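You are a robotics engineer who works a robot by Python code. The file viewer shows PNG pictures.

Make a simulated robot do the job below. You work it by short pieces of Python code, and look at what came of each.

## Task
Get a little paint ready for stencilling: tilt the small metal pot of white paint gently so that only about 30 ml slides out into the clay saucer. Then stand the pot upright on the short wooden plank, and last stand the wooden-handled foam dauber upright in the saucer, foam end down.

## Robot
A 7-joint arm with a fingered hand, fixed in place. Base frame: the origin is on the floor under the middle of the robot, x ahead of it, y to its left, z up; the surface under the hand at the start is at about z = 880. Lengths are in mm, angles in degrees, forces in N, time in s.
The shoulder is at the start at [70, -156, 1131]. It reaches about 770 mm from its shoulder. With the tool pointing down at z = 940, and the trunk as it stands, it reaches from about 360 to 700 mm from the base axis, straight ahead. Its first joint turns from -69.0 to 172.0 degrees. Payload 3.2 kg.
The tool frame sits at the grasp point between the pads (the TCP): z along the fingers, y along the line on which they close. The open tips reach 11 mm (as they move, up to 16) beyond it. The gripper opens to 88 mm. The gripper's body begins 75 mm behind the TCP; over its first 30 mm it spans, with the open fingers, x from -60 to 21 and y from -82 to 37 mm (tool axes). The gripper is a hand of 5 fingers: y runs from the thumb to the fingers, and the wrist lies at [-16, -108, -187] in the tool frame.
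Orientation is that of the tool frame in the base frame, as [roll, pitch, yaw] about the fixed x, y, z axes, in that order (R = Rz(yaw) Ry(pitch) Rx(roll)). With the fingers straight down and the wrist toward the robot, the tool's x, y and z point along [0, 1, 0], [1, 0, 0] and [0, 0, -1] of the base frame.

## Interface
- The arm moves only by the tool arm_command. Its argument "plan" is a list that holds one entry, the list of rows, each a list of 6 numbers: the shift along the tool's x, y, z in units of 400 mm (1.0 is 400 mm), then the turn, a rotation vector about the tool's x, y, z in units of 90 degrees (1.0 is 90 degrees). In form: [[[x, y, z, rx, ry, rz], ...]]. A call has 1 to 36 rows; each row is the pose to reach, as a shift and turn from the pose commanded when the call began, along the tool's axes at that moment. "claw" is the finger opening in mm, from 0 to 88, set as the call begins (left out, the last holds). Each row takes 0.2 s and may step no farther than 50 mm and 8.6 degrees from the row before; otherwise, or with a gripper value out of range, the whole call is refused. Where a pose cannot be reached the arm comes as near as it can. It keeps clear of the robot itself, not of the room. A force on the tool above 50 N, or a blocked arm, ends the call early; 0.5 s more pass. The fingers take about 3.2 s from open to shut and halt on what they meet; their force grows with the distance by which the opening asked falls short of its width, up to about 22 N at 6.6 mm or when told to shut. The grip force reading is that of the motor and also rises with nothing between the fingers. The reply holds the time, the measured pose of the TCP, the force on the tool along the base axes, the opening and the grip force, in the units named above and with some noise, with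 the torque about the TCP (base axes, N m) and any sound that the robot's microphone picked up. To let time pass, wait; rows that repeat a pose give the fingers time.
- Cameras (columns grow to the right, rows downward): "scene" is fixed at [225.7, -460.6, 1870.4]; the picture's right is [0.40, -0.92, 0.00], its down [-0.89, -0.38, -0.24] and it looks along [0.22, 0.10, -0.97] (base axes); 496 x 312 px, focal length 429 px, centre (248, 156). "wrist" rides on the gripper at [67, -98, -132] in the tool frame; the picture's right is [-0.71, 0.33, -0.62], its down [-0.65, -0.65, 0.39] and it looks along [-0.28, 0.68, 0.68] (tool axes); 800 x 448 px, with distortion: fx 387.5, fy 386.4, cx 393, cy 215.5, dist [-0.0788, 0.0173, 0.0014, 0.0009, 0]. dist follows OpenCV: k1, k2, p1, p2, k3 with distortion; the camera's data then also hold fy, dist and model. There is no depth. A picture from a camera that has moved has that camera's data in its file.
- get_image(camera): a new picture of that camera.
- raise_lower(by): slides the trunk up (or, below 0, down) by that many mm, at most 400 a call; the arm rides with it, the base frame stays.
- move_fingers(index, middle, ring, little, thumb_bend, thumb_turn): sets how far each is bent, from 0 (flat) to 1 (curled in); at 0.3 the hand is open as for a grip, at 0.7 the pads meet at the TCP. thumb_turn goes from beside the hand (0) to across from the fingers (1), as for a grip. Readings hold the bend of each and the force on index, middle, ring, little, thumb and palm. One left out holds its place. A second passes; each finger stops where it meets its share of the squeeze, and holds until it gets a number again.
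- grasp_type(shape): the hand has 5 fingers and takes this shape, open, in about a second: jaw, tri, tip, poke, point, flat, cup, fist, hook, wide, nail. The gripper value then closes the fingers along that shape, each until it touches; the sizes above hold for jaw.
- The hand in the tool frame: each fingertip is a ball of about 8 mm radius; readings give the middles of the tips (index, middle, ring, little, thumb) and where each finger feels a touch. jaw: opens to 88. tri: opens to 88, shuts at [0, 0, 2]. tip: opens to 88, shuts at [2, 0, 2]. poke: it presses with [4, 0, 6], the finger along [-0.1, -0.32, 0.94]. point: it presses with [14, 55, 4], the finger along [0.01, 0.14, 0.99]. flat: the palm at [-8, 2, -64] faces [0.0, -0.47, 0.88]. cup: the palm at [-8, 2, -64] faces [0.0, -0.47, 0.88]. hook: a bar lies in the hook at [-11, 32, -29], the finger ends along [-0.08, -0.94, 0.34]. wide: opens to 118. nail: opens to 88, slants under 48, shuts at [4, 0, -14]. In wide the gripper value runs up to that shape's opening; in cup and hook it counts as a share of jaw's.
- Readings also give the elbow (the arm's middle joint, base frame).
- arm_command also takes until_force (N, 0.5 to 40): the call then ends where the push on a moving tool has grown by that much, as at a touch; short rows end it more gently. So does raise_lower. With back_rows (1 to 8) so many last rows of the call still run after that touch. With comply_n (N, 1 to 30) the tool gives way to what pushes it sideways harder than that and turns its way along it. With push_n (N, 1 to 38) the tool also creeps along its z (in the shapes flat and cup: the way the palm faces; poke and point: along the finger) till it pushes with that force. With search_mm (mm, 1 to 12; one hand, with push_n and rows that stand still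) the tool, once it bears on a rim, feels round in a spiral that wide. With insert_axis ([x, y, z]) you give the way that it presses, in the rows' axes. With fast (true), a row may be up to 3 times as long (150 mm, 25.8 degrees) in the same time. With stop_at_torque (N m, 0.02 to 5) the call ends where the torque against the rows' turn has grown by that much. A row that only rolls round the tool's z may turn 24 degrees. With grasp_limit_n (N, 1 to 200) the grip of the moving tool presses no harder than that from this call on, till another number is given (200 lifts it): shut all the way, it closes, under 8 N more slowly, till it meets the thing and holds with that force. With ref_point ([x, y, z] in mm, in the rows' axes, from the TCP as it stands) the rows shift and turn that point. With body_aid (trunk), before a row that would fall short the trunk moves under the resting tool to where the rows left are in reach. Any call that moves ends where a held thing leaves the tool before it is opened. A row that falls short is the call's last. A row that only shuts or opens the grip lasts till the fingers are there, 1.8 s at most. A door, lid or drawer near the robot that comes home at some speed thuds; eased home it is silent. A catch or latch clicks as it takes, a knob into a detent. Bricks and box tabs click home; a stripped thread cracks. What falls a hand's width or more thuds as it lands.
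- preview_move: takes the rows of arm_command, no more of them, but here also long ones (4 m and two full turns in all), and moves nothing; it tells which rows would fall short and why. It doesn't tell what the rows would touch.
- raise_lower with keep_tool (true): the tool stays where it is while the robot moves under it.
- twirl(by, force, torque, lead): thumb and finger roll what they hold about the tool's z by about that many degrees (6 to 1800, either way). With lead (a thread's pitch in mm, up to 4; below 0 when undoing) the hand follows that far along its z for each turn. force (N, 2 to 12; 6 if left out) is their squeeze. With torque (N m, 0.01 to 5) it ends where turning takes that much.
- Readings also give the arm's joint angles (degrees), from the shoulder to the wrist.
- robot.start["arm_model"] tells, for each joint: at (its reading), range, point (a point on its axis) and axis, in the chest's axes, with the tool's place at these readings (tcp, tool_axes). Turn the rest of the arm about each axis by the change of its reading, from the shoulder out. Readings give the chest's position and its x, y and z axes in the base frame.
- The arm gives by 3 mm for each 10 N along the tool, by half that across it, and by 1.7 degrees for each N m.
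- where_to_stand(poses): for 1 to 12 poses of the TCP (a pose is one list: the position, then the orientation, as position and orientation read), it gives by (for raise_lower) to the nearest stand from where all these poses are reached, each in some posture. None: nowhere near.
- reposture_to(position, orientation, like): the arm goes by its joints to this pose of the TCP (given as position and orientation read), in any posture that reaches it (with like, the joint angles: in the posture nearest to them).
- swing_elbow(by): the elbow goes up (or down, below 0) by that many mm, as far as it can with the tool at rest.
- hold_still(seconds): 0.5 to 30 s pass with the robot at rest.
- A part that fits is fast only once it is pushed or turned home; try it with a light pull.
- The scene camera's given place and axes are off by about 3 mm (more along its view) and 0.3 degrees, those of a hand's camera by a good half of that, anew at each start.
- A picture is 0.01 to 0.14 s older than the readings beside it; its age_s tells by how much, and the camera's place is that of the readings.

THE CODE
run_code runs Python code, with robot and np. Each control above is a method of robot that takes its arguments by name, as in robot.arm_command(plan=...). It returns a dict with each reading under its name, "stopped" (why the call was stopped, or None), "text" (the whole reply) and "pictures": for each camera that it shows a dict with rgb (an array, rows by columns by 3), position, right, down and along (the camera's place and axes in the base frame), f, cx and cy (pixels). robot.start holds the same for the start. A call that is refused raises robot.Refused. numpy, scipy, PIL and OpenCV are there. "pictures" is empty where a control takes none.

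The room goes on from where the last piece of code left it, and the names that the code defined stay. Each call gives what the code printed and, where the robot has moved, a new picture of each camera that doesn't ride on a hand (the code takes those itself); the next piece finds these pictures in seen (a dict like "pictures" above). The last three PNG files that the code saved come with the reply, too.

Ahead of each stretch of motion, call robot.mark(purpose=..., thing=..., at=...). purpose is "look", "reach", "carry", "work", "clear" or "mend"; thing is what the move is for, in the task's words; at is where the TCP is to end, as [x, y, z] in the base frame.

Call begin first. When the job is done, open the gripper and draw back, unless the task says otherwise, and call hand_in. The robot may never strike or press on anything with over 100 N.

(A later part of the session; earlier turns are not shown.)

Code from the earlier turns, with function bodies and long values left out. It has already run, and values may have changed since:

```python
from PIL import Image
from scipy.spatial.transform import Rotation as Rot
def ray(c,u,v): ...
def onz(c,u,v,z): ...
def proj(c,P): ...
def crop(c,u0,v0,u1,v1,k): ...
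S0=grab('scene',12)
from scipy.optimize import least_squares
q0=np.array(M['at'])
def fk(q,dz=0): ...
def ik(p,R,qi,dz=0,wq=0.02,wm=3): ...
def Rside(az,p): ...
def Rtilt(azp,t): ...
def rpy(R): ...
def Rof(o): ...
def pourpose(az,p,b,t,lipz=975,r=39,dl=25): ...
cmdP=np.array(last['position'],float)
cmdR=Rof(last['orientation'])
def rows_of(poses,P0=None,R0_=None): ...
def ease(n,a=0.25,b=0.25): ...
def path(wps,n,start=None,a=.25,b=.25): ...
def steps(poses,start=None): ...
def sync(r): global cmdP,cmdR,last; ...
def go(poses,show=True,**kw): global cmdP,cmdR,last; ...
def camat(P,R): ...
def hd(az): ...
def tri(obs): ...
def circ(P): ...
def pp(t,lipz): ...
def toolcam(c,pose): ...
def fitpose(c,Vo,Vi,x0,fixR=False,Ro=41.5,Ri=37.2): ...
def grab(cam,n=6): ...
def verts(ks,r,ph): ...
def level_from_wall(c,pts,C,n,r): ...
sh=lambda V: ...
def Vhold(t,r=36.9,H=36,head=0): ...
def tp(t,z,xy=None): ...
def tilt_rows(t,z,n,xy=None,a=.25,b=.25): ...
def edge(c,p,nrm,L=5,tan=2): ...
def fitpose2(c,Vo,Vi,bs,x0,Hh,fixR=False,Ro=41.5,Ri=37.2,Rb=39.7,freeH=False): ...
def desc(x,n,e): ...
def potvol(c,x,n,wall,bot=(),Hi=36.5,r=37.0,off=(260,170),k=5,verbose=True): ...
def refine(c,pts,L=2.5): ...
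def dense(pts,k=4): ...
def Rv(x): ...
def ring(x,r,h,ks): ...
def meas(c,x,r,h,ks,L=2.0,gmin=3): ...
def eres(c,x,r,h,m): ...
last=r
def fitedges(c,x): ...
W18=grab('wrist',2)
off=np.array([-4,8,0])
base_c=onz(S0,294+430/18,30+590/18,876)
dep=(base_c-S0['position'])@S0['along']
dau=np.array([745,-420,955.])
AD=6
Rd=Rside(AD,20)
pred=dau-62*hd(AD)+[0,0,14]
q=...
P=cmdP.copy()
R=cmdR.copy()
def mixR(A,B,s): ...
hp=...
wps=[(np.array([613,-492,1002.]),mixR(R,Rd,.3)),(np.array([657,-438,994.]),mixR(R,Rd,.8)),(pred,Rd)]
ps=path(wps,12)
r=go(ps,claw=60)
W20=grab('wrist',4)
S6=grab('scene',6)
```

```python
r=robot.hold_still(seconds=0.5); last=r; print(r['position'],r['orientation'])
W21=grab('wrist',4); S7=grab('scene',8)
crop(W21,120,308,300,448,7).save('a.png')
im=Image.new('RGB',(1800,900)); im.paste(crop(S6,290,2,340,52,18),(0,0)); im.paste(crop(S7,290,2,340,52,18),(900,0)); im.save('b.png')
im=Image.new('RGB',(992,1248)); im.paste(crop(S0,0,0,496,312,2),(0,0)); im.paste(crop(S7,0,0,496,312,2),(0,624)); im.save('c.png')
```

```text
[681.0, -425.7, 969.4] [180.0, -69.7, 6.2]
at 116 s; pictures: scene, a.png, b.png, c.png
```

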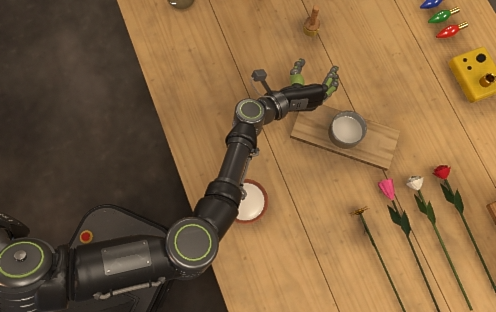

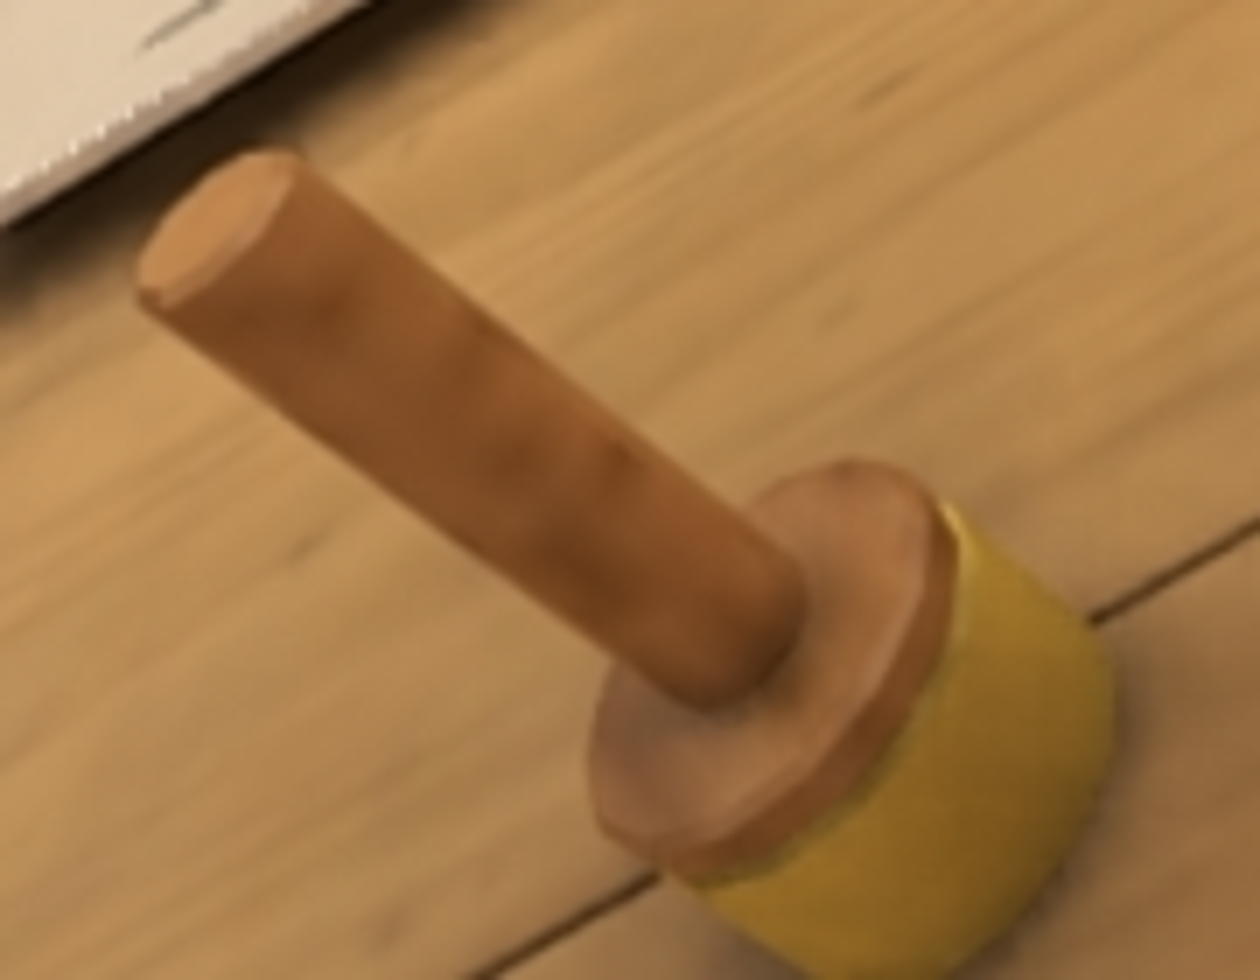

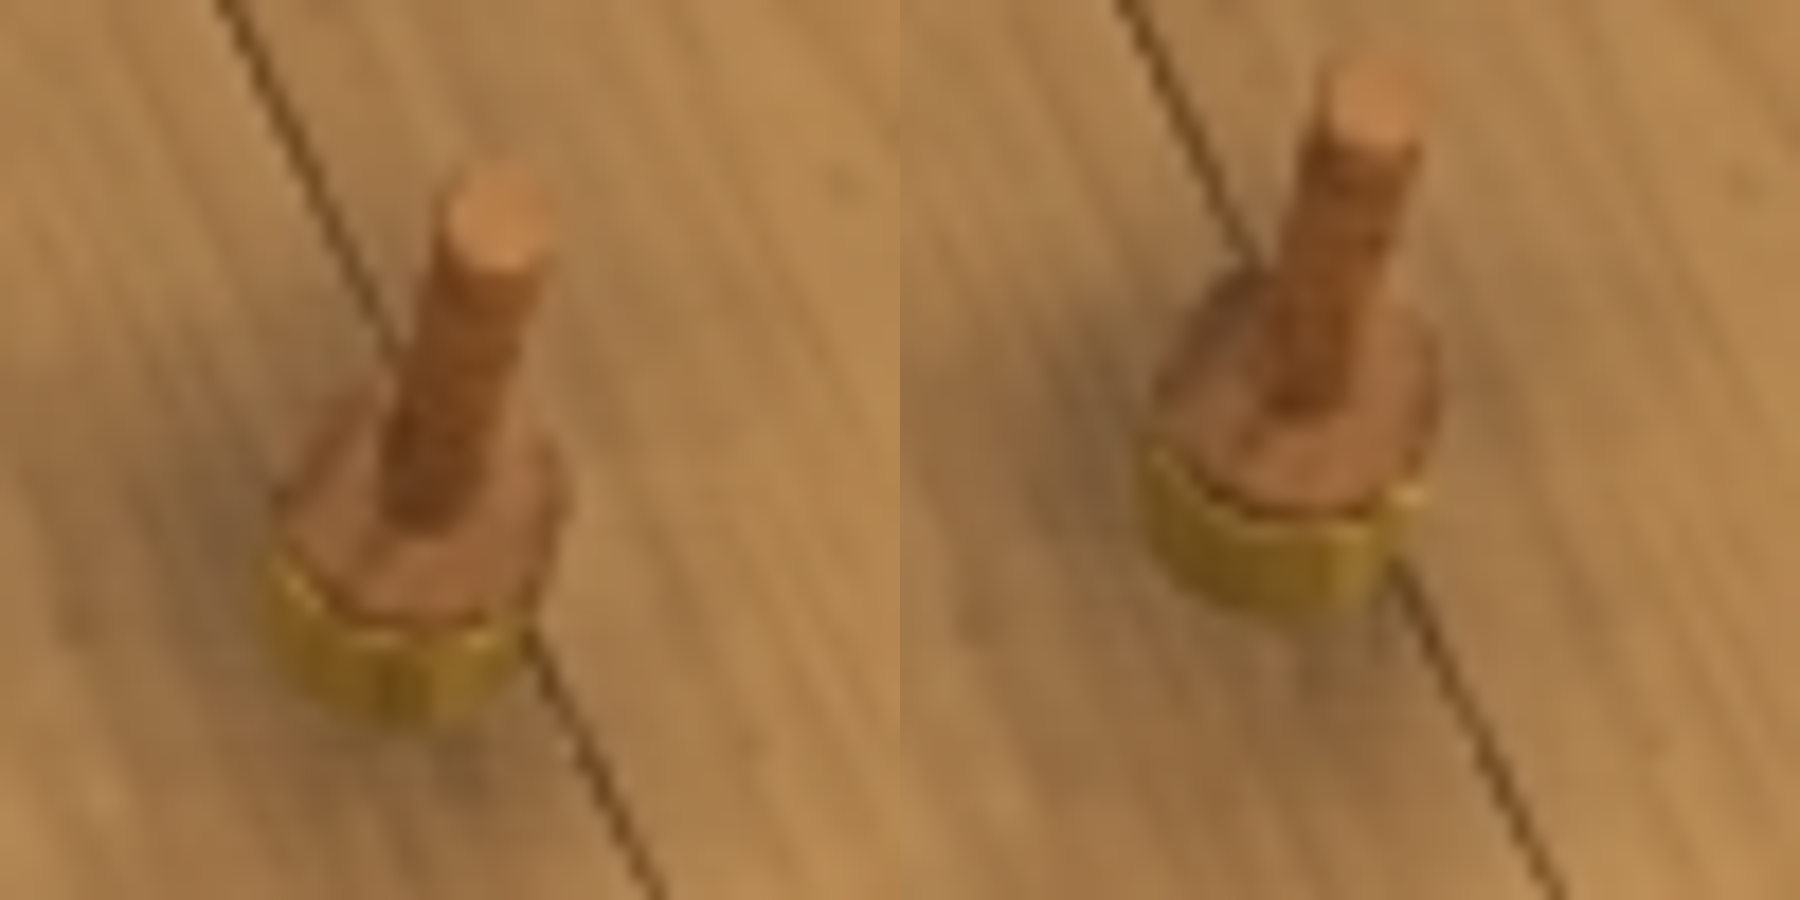

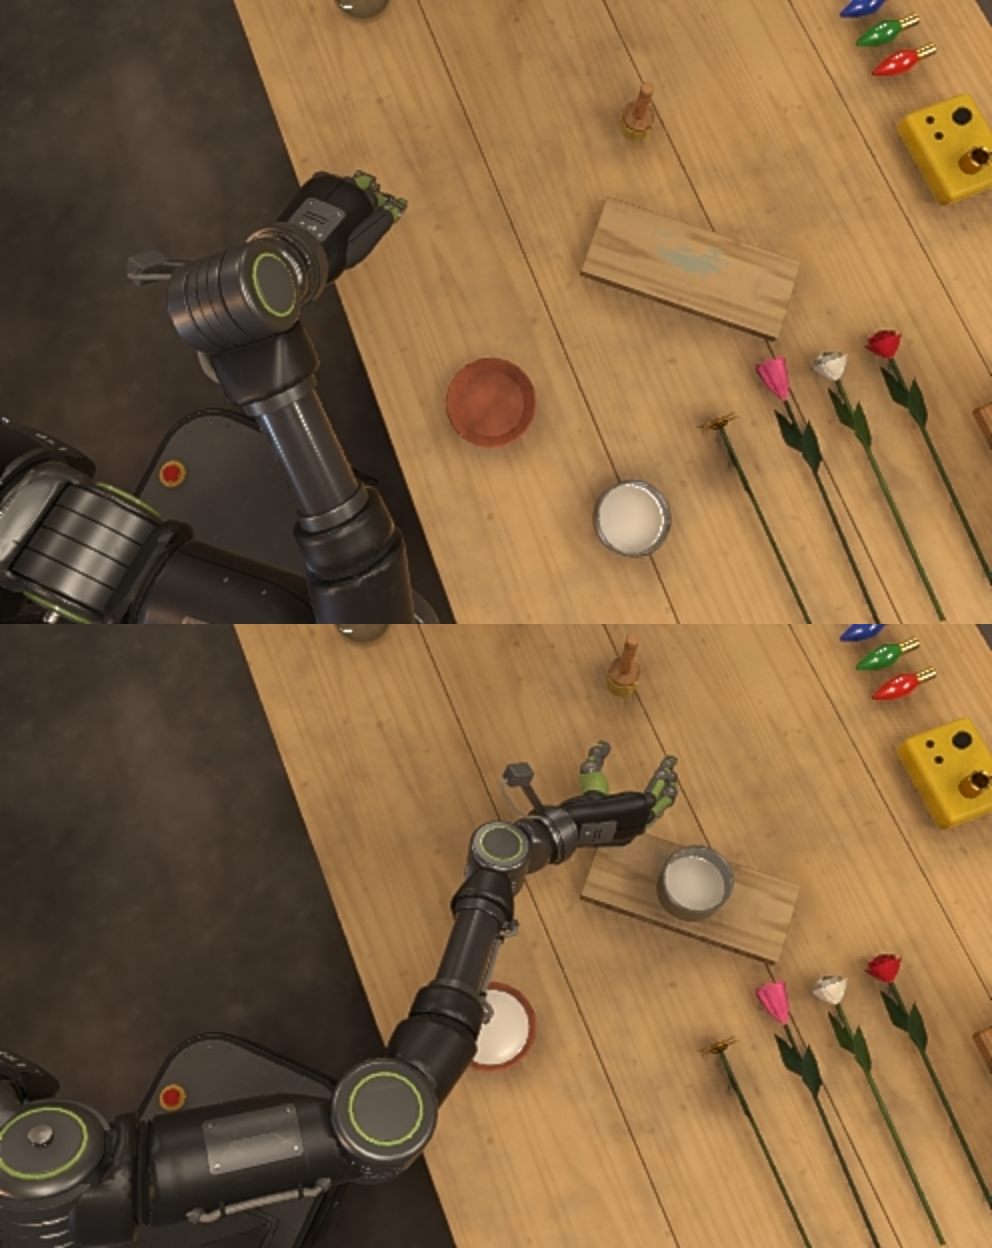

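```python
r=robot.hold_still(seconds=1); last=r
W22=grab('wrist',4); S8=grab('scene',8)
im=Image.new('RGB',(1800,900)); im.paste(crop(S7,290,2,340,52,18),(0,0)); im.paste(crop(S8,290,2,340,52,18),(900,0)); im.save('b.png')
crop(W22,120,308,300,448,7).save('a.png')
print('top',tri([(W21,120+217/7,308+225/7),(S7,290+472/18,2+100/18)]))
print('disc',tri([(W21,120+755/7,308+648/7),(S7,290+403/18,2+385/18)]))
disc=np.array([(850,457),(920,510),(905,620),(835,745),(740,820),(660,848),(597,815),(588,750),(615,665),(760,495)])/7+[120,308]
fb=np.array([(1105,650),(1118,720),(1085,815),(1030,900),(965,970)])/7+[120,308]
for z in (904,908,912): print(z,circ(np.array([onz(W21,u,v,z) for u,v in disc]))[:2])
for z in (878,882): print(z,circ(np.array([onz(W21,u,v,z) for u,v in fb]))[:2],[onz(W21,u,v,z) for u,v in fb[2:3]])
for z in (970,975,980): print(onz(W21,120+217/7,308+225/7,z),onz(S7,290+472/18,2+100/18,z))
tips=np.array(r['fingertips'])@Rof(r['orientation']).T+r['position']; print(tips,(proj(S6,tips)-[180,10])*5,proj(W21,tips)*2)
print(np.linalg.norm(fk(np.array([80,20,90,2,0,0,0.]))[2][5]-fk(q0)[2][1]),[round(float(np.linalg.norm(fk(np.array([80,20,90,j,0,0,0.]))[2][5]-fk(q0)[2][1])),1) for j in (5,10,15,20,25,30)])
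```

```text
top (array([ 833.1, -371.6,  971.3]), [4.3, 4.3])
disc (array([ 838.6, -371.9,  894.8]), [4.4, 4.4])
904 (array([ 828. , -366.8]), np.float64(20.2))
908 (array([ 822. , -366.1]), np.float64(19.7))
912 (array([ 816.1, -365.5]), np.float64(19.3))
878 (array([ 823.1, -365.4]), np.float64(21.3)) [array([ 802.4, -369.3,  878. ])]
882 (array([ 818.1, -364.9]), np.float64(20.9)) [array([ 797.7, -368.7,  882. ])]
[ 839.5 -368.1  970. ] [ 832.5 -375.7  970. ]
[ 826.9 -366.7  975. ] [ 829.1 -376.2  975. ]
[ 814.3 -365.3  980. ] [ 825.7 -376.7  980. ]
[[ 690.  -462.3  977.1]
 [ 685.2 -463.7  957.8]
 [ 676.4 -464.5  943.4]
 [ 655.9 -465.4  931.8]
 [ 680.4 -387.4  967.7]] [[748.9 301.3]
 [740.4 329.5]
 [729.6 359.3]
 [711.6 407.5]
 [584.9 268.7]] [[795.9 431.1]
 [844.7 480.4]
 [895.2 515.6]
 [981.6 543.2]
 [699.1 717.4]]
551.863595218174 [552.9, 553.8, 553.6, 552.4, 550.2, 546.9]
at 117 s; pictures: scene, b.png, a.png
```

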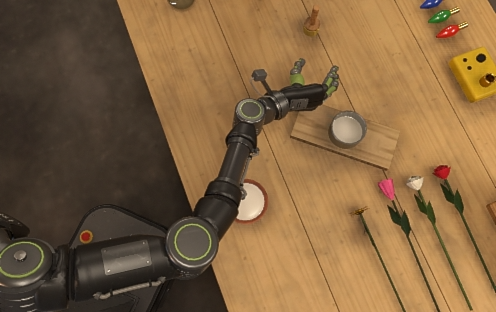

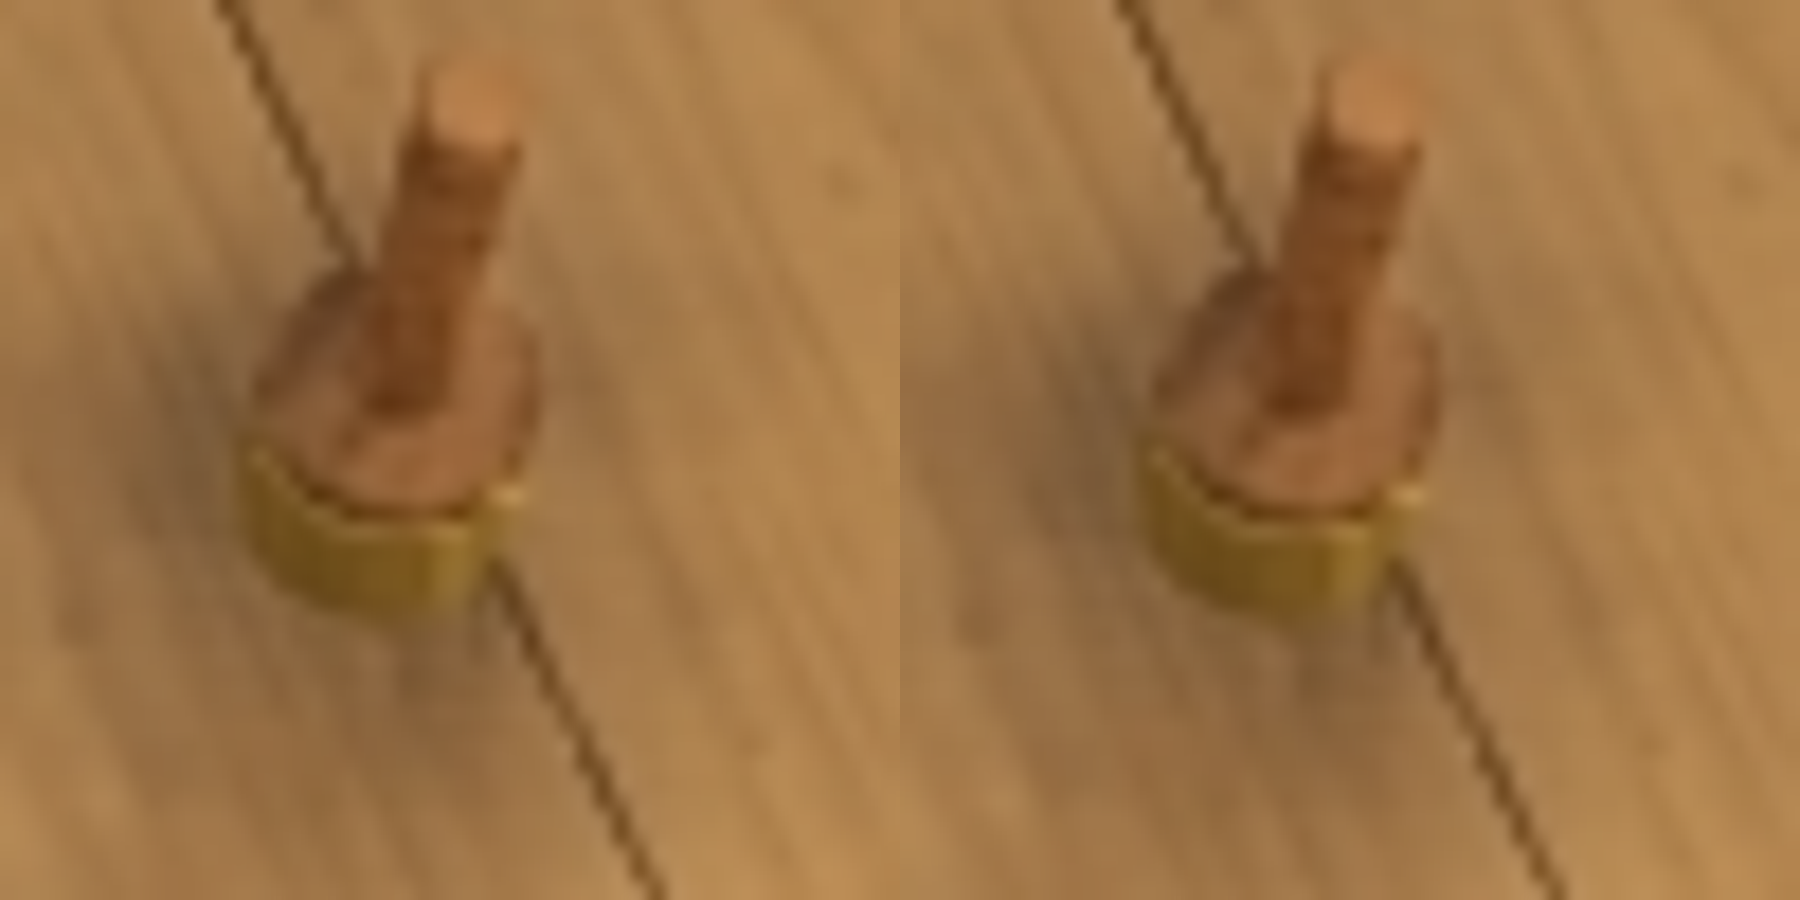

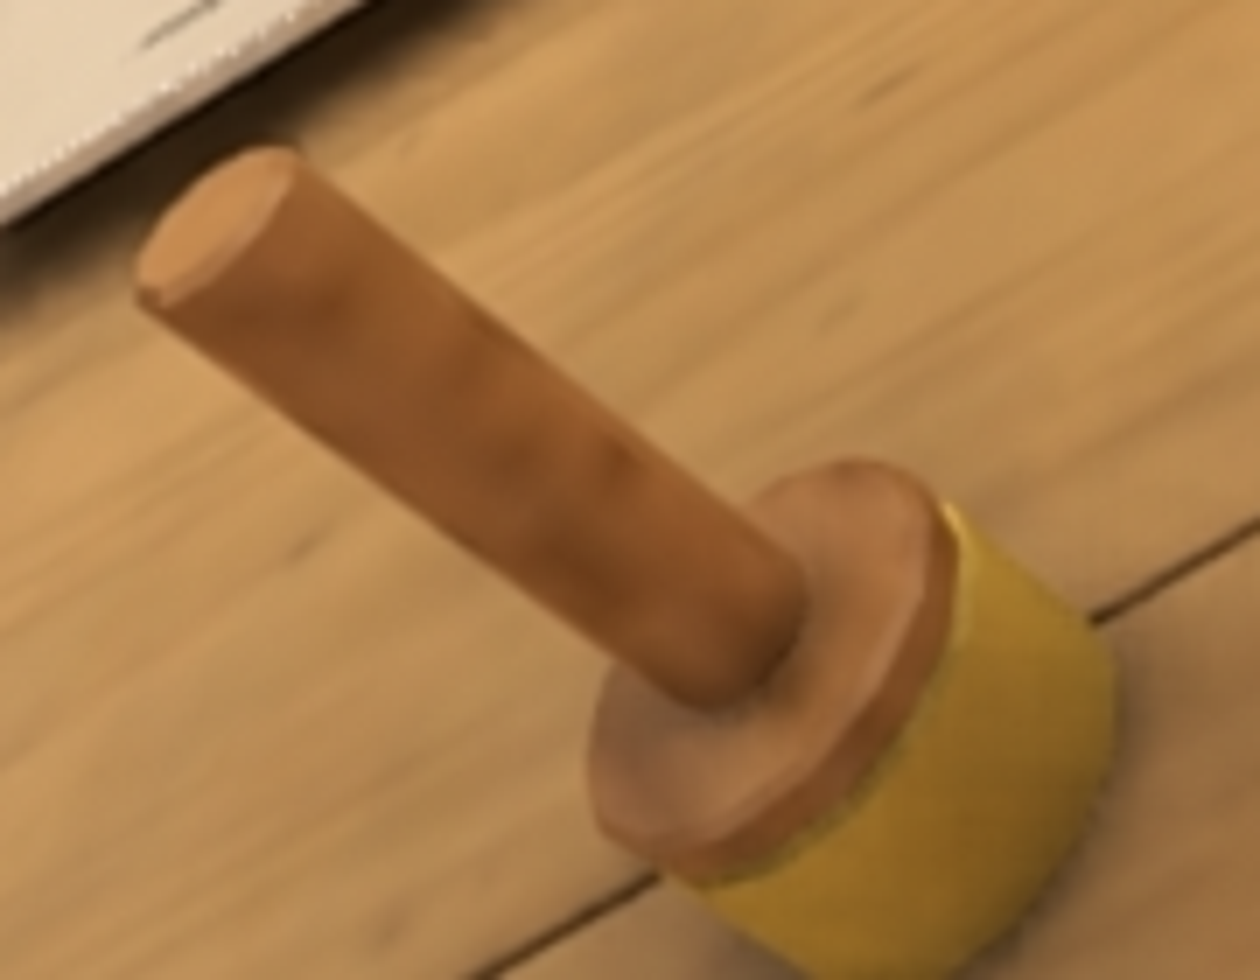

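```python
D=np.array([822.,-366.,955.]); SH=np.array([71,-156.,0]); rad=(D-SH)*[1,1,0]; print(np.linalg.norm(rad)); rad/=np.linalg.norm(rad)
def wts(P,R):
    return robot.where_to_stand(poses=[[float(v) for v in np.r_[P,rpy(R)]]])
print(wts(D,Rside(14.5,5)))
for p in (5,12,20):
    for back in (0,4,8,12,16,22,30):
        t=wts(D-back*rad,Rside(15,p)); print(p,back,t['text'][:150].replace('\n',' | '))
```

```text
779.8083097787559
{'stopped': None, 'text': 'by: None', 'by': None, 'pictures': {}}
5 0 by: None
5 4 by: None
5 8 by: None
5 12 by: None
5 16 by: None
5 22 by: None
5 30 by: None
12 0 by: None
12 4 by: None
12 8 by: None
12 12 by: None
12 16 by: None
12 22 by: None
12 30 by: None
20 0 by: None
20 4 by: None
20 8 by: None
20 12 by: None
20 16 by: None
20 22 by: None
20 30 by: None
at 117 s; pictures: scene
```

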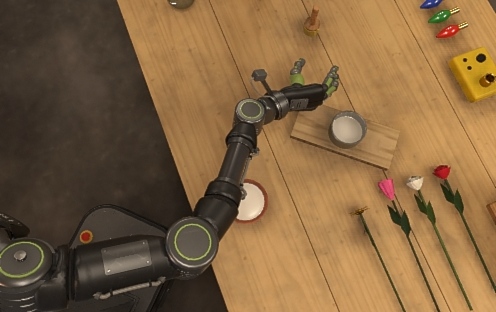

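```python
for back in (40,50,60,70): print(back,wts(D-back*rad,Rside(15,8))['text'])
for back in (-10,0,8,12,16,22,30,40):
    Pt=D-back*rad; Pt[2]=1204
    ps=path([(np.array([690,-340,1200.]),Rside(15,5)),(Pt,Rside(15,5))],30,a=0,b=.5)
    print(back,robot.preview_move(plan=[rows_of(ps)])['text'].split('\n')[0])
    print('   ',robot.preview_move(plan=[rows_of([ps[12],ps[-1]])])['text'].split('\n')[0])
```

```text
40 by: -200.0
50 by: -200.0
60 by: -200.0
70 by: -200.0
-10 would fall short: row 27, 28, 29, 30 (row 27: the arm is stretched; short by 6.0 mm and 0.0 degrees; no clear posture reaches the last pose from here; with body_aid the robot looks for a place from which the rows are in reach)
    would fall short: row 2 (row 2: the arm is stretched; short by 19.0 mm and 0.0 degrees; no clear posture reaches the last pose from here; with body_aid the robot looks for a place from which the rows are in reach)
0 would fall short: row 29, 30 (row 29: the arm is stretched; short by 5.0 mm and 0.0 degrees; no clear posture reaches the last pose from here; with body_aid the robot looks for a place from which the rows are in reach)
    would fall short: row 2 (row 2: the arm is stretched; short by 8.0 mm and 0.0 degrees; no clear posture reaches the last pose from here; with body_aid the robot looks for a place from which the rows are in reach)
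8 every row is in reach
    every row is in reach
12 every row is in reach
    every row is in reach
16 every row is in reach
    every row is in reach
22 every row is in reach
    every row is in reach
30 every row is in reach
    every row is in reach
40 every row is in reach
    every row is in reach
at 117 s; pictures: scene
```

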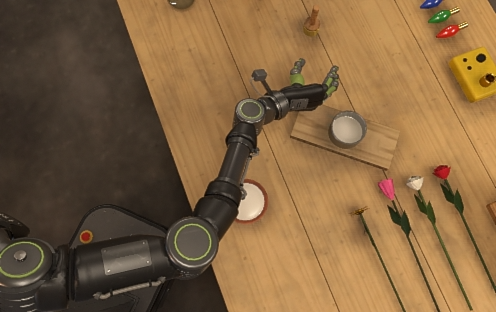

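```python
robot.mark(purpose='reach',thing='wooden-handled foam dauber',at=[813.,-348.,956.])
r=robot.raise_lower(by=-120,keep_tool=True); print(r['stopped'],r['position'],r['elbow'],r['joint angles'],r['chest position'],r['contact_force'])
assert r['stopped'] is None and r['elbow'][2]>1025
r=robot.raise_lower(by=-70,keep_tool=True); print(r['stopped'],r['position'],r['elbow'],r['joint angles'],r['chest position'],r['contact_force'])
r=robot.move_fingers(index=0.3,middle=0.32,ring=0.3,little=0.3,thumb_bend=0.8); print(r['text']); last=r
W23=grab('wrist',4); S9=grab('scene',6)
Image.fromarray(W23['rgb']).resize((1600,896),Image.LANCZOS).save('w.png')
crop(S9,230,0,370,130,8).save('s.png')
```

```text
None [682.4, -425.7, 969.0] [187.4, -367.3, 1038.2] [64.4, 65.5, 111.9, 79.2, 8.9, 45.3, -23.0] [0.7, -1.3, 1087.6] [-0.6, -0.5, 0.0]
None [682.4, -425.4, 969.1] [190.0, -371.4, 986.2] [70.9, 66.5, 115.7, 81.2, 18.5, 49.9, -35.6] [2.0, -0.4, 1016.2] [-0.1, 0.0, 0.5]
clock: 122.2
position: [682.2, -425.5, 969.2]
orientation: [-179.5, -70.2, 5.7]
contact_force: [0.4, 0.1, 0.4]
mean force: [-0.14, -0.19, -0.06]
torque: [0.0, 0.03, 0.01]
opening: 32.9
gripper_force: 0.0
shape: fingers
bend: [0.31, 0.32, 0.38, 0.31, 0.68, 0.99]
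finger forces: [0.0, 0.1, 0.1, 0.0, 0.1, 0.1]
fingertips: [[8.8, 47.9, -1.3], [-9.2, 49.2, 4.5], [-27.6, 43.0, 1.2], [-46.1, 46.8, -19.6], [6.0, -0.4, -0.9]]
joint angles: [70.8, 66.5, 115.7, 81.2, 18.3, 49.8, -35.3]
elbow: [188.3, -372.9, 988.8]
trunk travel left (down, up): [-641.0, 199.0]
chest position: [-0.0, -0.2, 1016.7]
chest axes: [[1.0, 0.0, -0.0008], [0.0, 1.0, 0.0019], [0.0008, -0.0019, 1.0]]
at 122 s; pictures: scene, w.png, s.png
```

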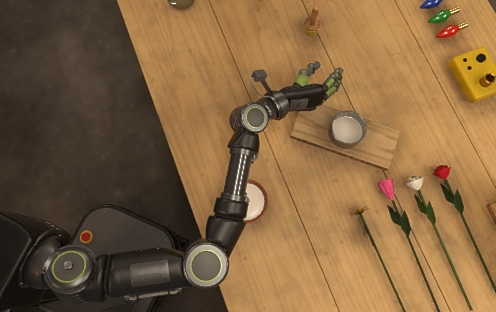

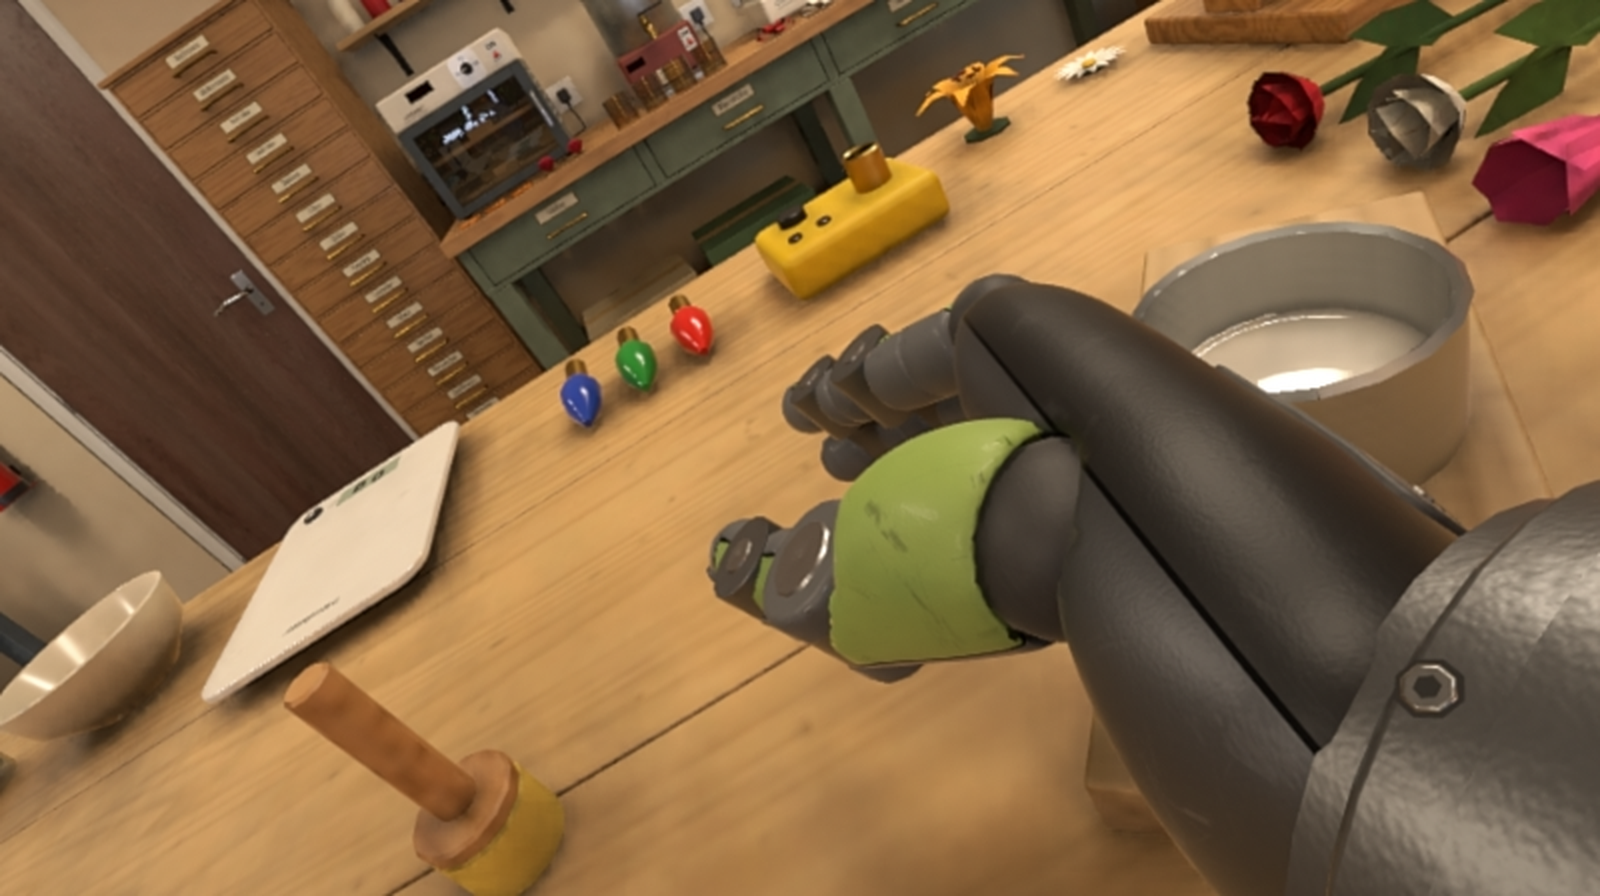

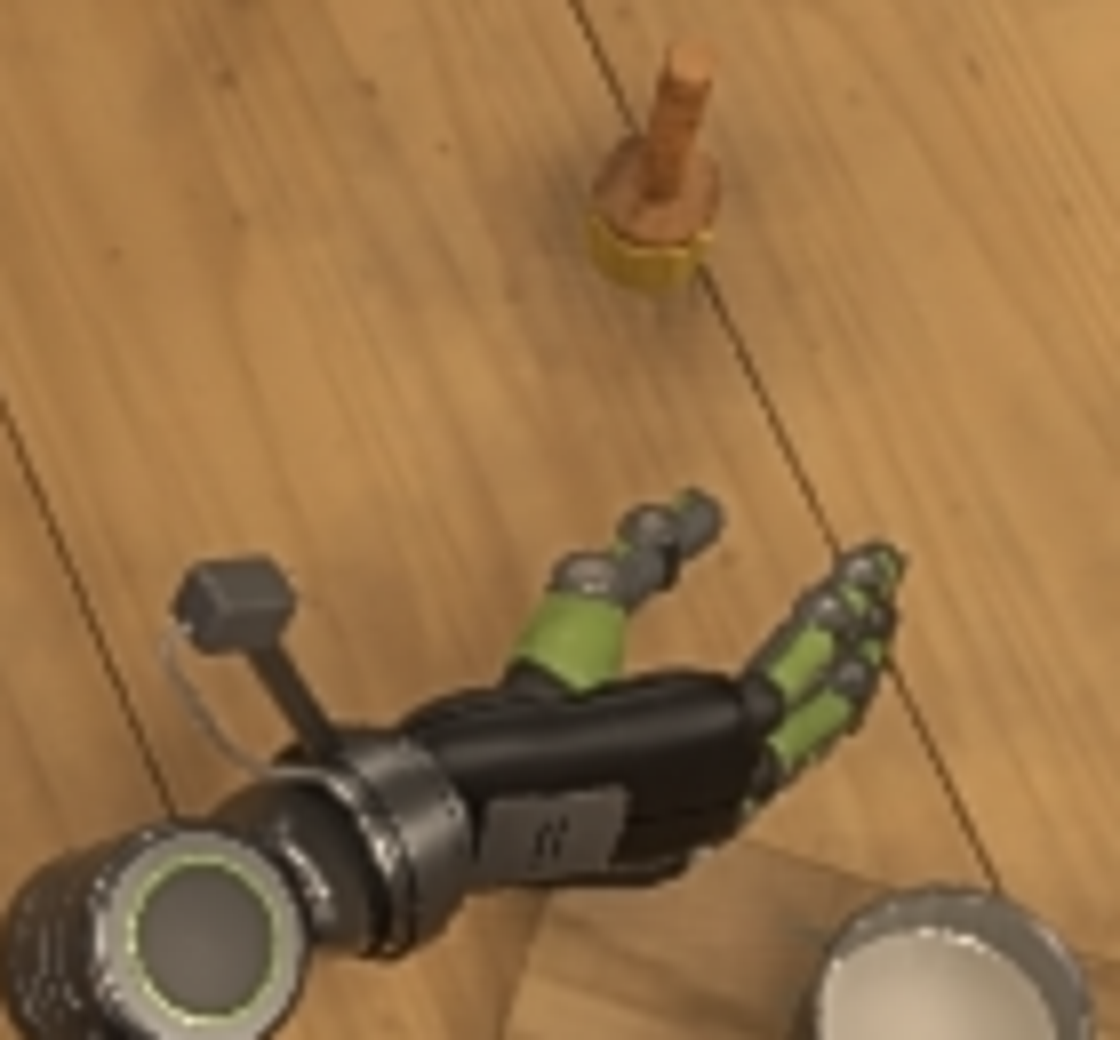

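```python
sync(last)
AD=18.5; Rd=Rside(AD,10)
Gd=np.array([822,-366,956.])-22*Rd[:,1]-2*hd(AD)
pred=Gd-28*hd(AD)+[0,0,2]
ps=path([(np.array([748,-376,962.]),Rside(15,13)),(pred,Rd)],11,b=.5); print(Gd,steps(ps))
pv=robot.preview_move(plan=[rows_of(ps+[(Gd,Rd)])])['text']; print(pv)
assert pv.startswith('every')
robot.mark(purpose='reach',thing='wooden-handled foam dauber',at=[float(v) for v in Gd])
r=go(ps)
W24=grab('wrist',4); S10=grab('scene',6); W24_pose=(np.array(r['position']),Rof(r['orientation']))
Image.fromarray(W24['rgb']).resize((1600,896),Image.LANCZOS).save('w.png')
crop(W24,280,170,480,350,6).save('a.png')
crop(S10,230,0,370,130,8).save('s.png')
```

```text
[ 813.1 -345.8  956. ] (np.float64(15.881195768455992), np.float64(2.2150397838434905))
every row is in reach
fingertips at the last pose, as now bent (base frame): [[829.0, -391.0, 965.0], [831.0, -391.0, 946.0], [823.0, -388.0, 929.0], [802.0, -399.0, 914.0], [813.0, -346.0, 962.0]]
clock: 124.9
position: [787.3, -354.5, 957.8]
orientation: [178.1, -79.8, 20.4]
contact_force: [0.7, -0.7, -0.9]
torque: [-0.02, 0.01, -0.01]
opening: 24.4
gripper_force: 0.0
shape: fingers
bend: [0.31, 0.32, 0.3, 0.31, 0.83, 0.99]
finger forces: [0.0, 0.1, 0.0, 0.0, 0.0, 0.0]
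fingertips: [[8.8, 47.9, -1.3], [-9.2, 49.2, 4.5], [-27.2, 51.1, -1.2], [-46.1, 46.8, -19.6], [8.2, 8.9, -4.7]]
joint angles: [75.2, 40.9, 112.9, 46.4, 6.6, 23.8, -28.9]
elbow: [271.9, -299.0, 977.0]
joints allow a turn about the tool's z of: [40.0, -10.0]
trunk travel left (down, up): [-641.0, 199.0]
chest position: [0.5, 0.1, 1016.7]
chest axes: [[1.0, 0.0, -0.0012], [0.0, 1.0, 0.0016], [0.0012, -0.0016, 1.0]]
err [ 0.7  0.2 -0.2] [-0.4  0.1  0. ]
at 125 s; pictures: scene, w.png, a.png, s.png
```

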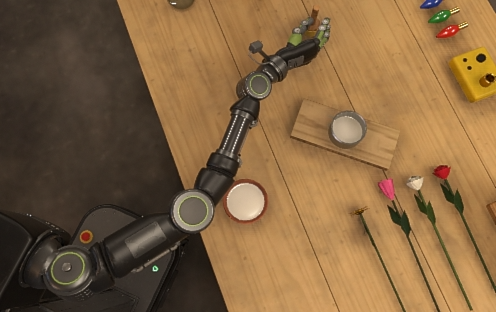

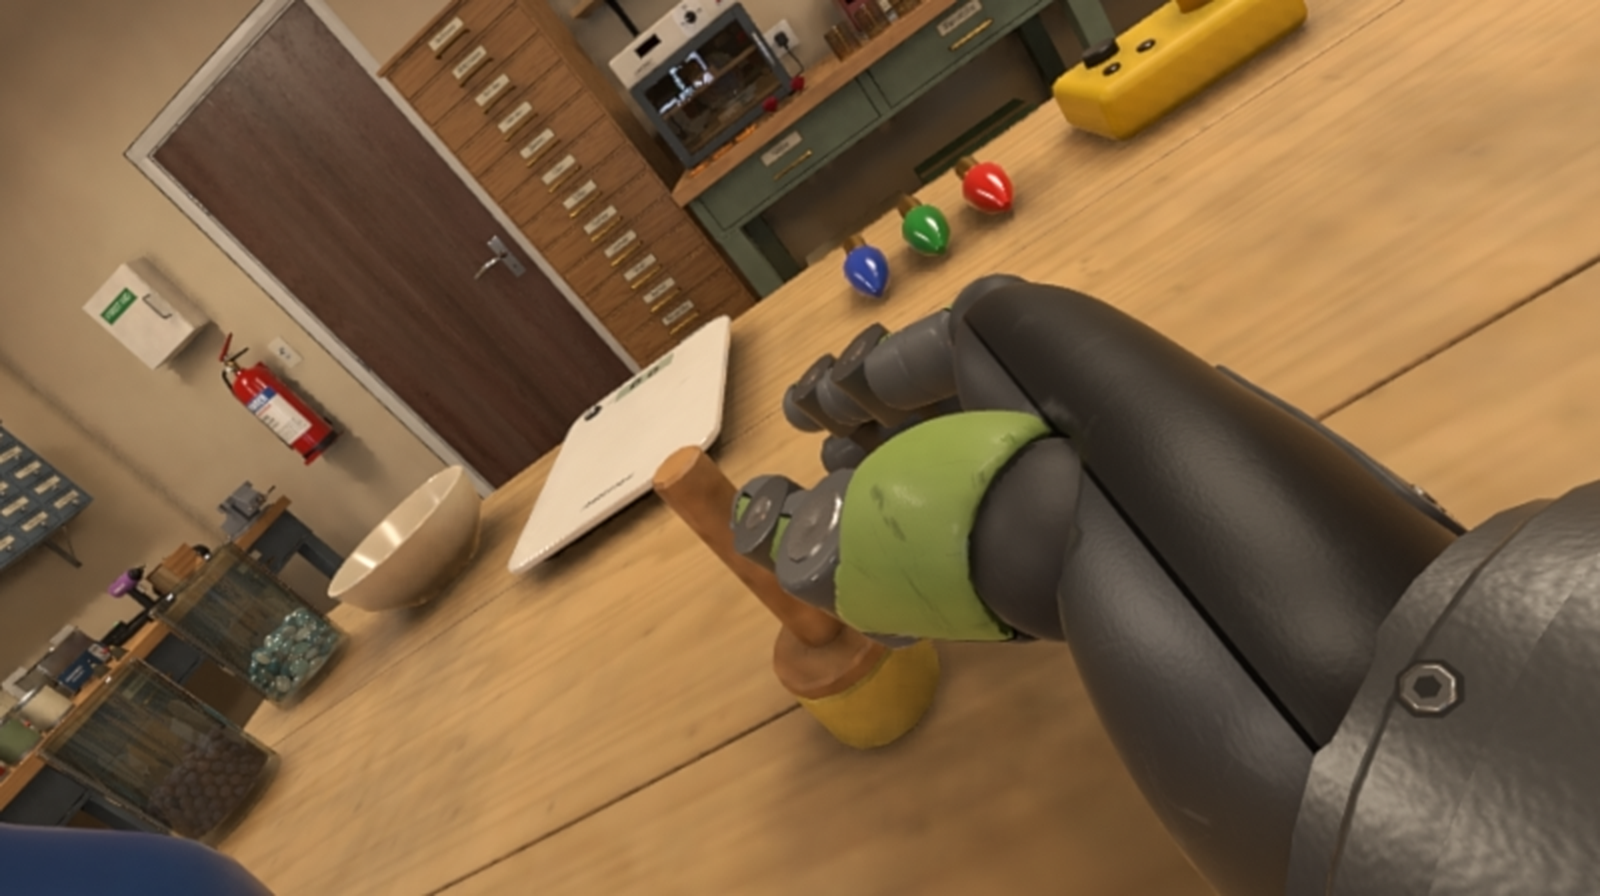

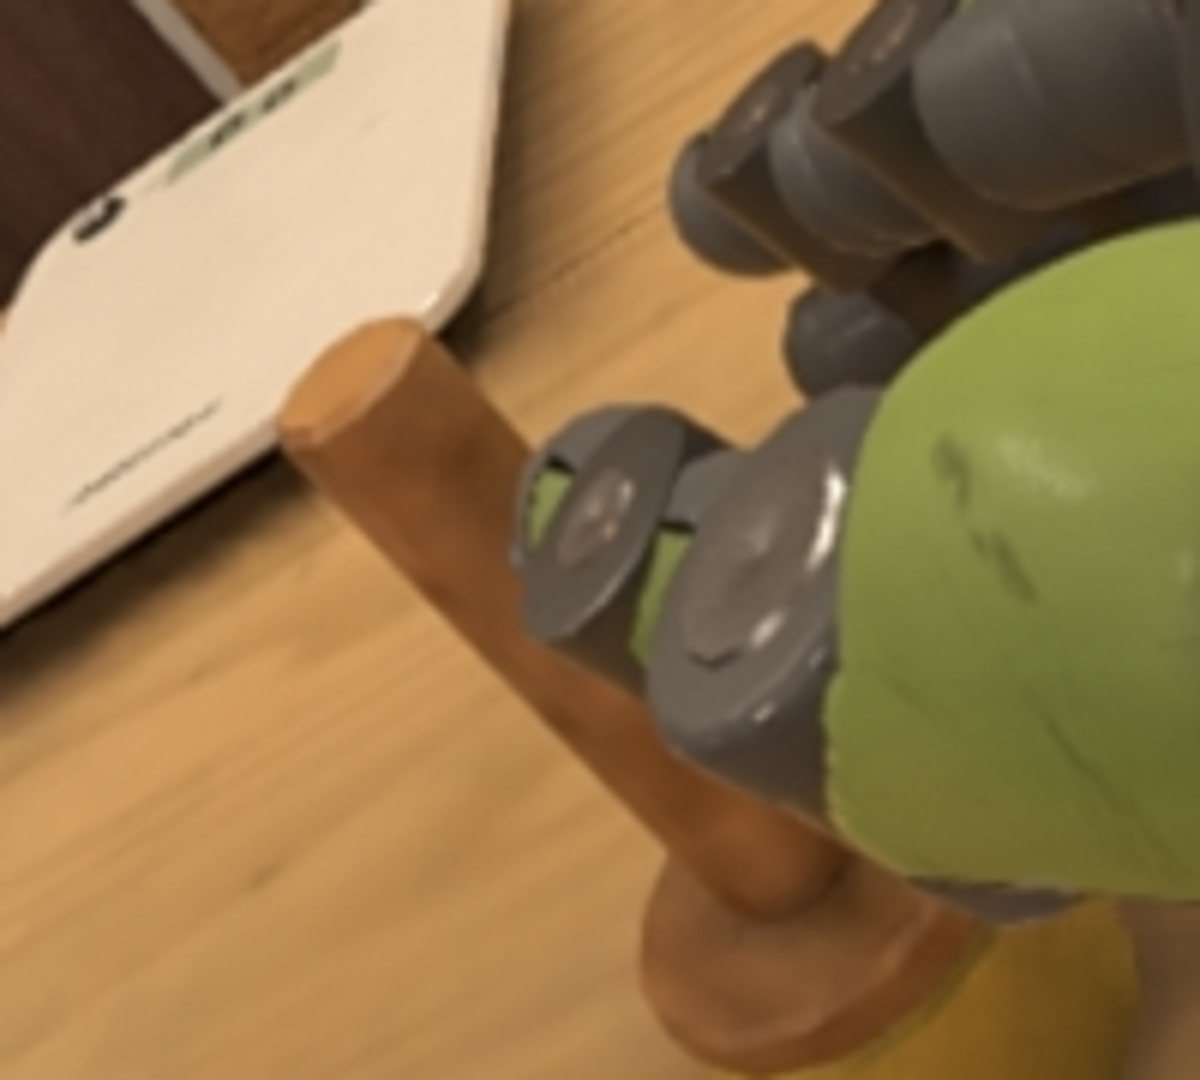

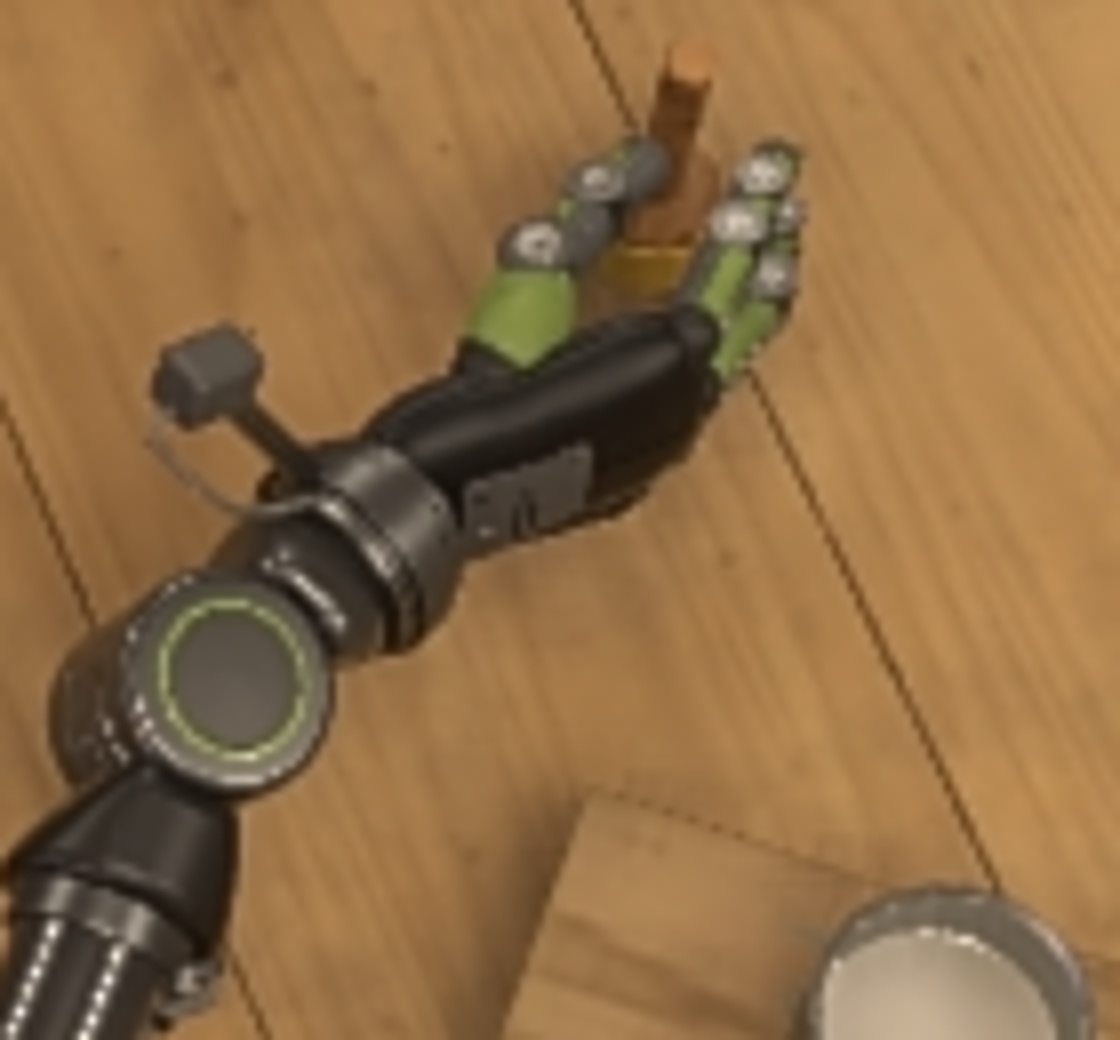

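```python
t24=(280+352/6,170+373/6); t21=(120+217/7,308+225/7)
T,e=tri([(W24,)+t24,(W21,)+t21,(W23,308.5/2,684/2)]); print('top',T,e)
print('top2',tri([(W24,)+t24,(W22,120+216/7,308+223/7)]))
d24=np.array([(668,855),(642,930),(650,1000),(870,975),(935,900),(790,1025),(715,1035)])/6+[280,170]
for z in (905,908,911): print(z,circ(np.array([onz(W24,u,v,z) for u,v in d24]))[:2],circ(np.array([onz(W21,u,v,z) for u,v in disc]))[:2])
# vertical planes through the handle's silhouette edges
def azi(c,u,v): d=ray(c,u,v); return np.arctan2(d[1],d[0])
def hplane(c,L,Rr):
    aL=np.mean([azi(c,*p) for p in refine(c,dense(np.array(L),4),2)]); aR=np.mean([azi(c,*p) for p in refine(c,dense(np.array(Rr),4),2)])
    return c['position'][:2],(aL+aR)/2,abs(aL-aR)/2
h21=hplane(W21,np.array([(170,325),(600,650)])/7+[120,308],np.array([(330,185),(730,495)])/7+[120,308])
h24=hplane(W24,np.array([(295,462),(650,833)])/6+[280,170],np.array([(470,378),(525,445)])/6+[280,170])
A=np.array([[np.cos(h21[1]),-np.cos(h24[1])],[np.sin(h21[1]),-np.sin(h24[1])]]); l=np.linalg.solve(A,h24[0]-h21[0])
Hxy=h21[0]+l[0]*A[:,0]; print(Hxy,'radius',l[0]*np.sin(h21[2]),l[1]*np.sin(h24[2]))
P,R=W24_pose
print('handle in tool',R.T@(np.r_[Hxy,966]-P))
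tips=np.array(last['fingertips'])@R.T+P
print((proj(W24,tips)-[280,170])*6); print((proj(S10,tips)-[230,0])*8,(proj(S10,np.r_[Hxy,T[2]])-[230,0])*8)
print('scene rel: index',onz(S10,230+768/8,170/8,tips[0,2])-tips[0],'thumb',onz(S10,230+640/8,165/8,tips[4,2])-tips[4],'top',onz(S10,290+472/18,2+100/18,T[2])-np.r_[Hxy,T[2]])
```

```text
top [ 814.5 -365.4  980.7] [0.5, 0.7, 0.3]
top2 (array([ 812.4, -364.6,  981.7]), [0.3, 0.3])
905 (array([ 827.2, -369.7]), np.float64(20.3)) (array([ 826.5, -366.6]), np.float64(20.1))
908 (array([ 823.3, -368.3]), np.float64(19.8)) (array([ 822. , -366.1]), np.float64(19.7))
911 (array([ 819.4, -366.8]), np.float64(19.4)) (array([ 817.5, -365.7]), np.float64(19.4))
[ 817.  -365.5] radius 7.8164957654795195 7.800789450710798
handle in tool [12.3 19.9 22.8]
[[ 761.4  201.4]
 [ 861.5  346.5]
 [1040.8  433.6]
 [1319.7  529.7]
 [ 637.1  514.8]]
[[728.  176.8]
 [722.8 203.8]
 [719.1 259.7]
 [694.4 347.4]
 [595.2 177.8]] [[643.7  70. ]]
scene rel: index [  6.7 -10.    0. ] thumb [  9.1 -10.6   0. ] top [  8.3 -11.3  -0. ]
at 125 s; pictures: none, as the robot has not moved
```

```python
Gd=np.array([817,-365.5,955.])-28.3*Rd[:,1]+1.0*hd(AD)-[0.5,0.2,0]
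robot.mark(purpose='reach',thing='wooden-handled foam dauber',at=[float(v) for v in Gd])
r=go(path([(Gd-13*hd(AD)+1.5*Rd[:,1]+[0,0,1],Rd),(Gd,Rd)],7,b=.5),grasp_limit_n=8)
W25=grab('wrist',4); S11=grab('scene',6); W25_pose=(np.array(r['position']),Rof(r['orientation']))
crop(W25,310,150,510,330,6).save('a.png')
crop(S11,270,0,350,70,14).save('s.png')
P,R=W25_pose; print('handle in tool',R.T@(np.r_[Hxy,964]-P),(proj(W25,np.r_[Hxy,980])-[310,150])*6)
```

```text
clock: 126.5
position: [809.7, -338.3, 954.7]
orientation: [178.1, -79.8, 20.4]
contact_force: [0.0, 0.1, -0.9]
torque: [-0.02, -0.03, -0.01]
opening: 24.7
gripper_force: 0.0
shape: fingers
bend: [0.31, 0.32, 0.3, 0.31, 0.83, 0.99]
finger forces: [0.1, 0.1, 0.0, 0.0, 0.1, 0.0]
fingertips: [[8.9, 48.2, -1.5], [-9.2, 49.2, 4.5], [-27.2, 51.1, -1.2], [-46.1, 46.8, -19.6], [8.2, 8.9, -4.7]]
joint angles: [78.6, 31.0, 111.8, 31.7, 5.4, 19.3, -29.2]
elbow: [291.7, -262.8, 982.8]
joints allow a turn about the tool's z of: [20.0, 0.0]
trunk travel left (down, up): [-641.0, 199.0]
chest position: [0.5, 0.1, 1016.8]
chest axes: [[1.0, 0.0, -0.0013], [0.0, 1.0, 0.0016], [0.0013, -0.0016, 1.0]]
err [ 1.2  0.2 -0.3] [-0.4  0.1  0. ]
handle in tool [ 8.7 28.2 -3.3] [[399.  315.5]]
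at 127 s; pictures: scene, a.png, s.png
```

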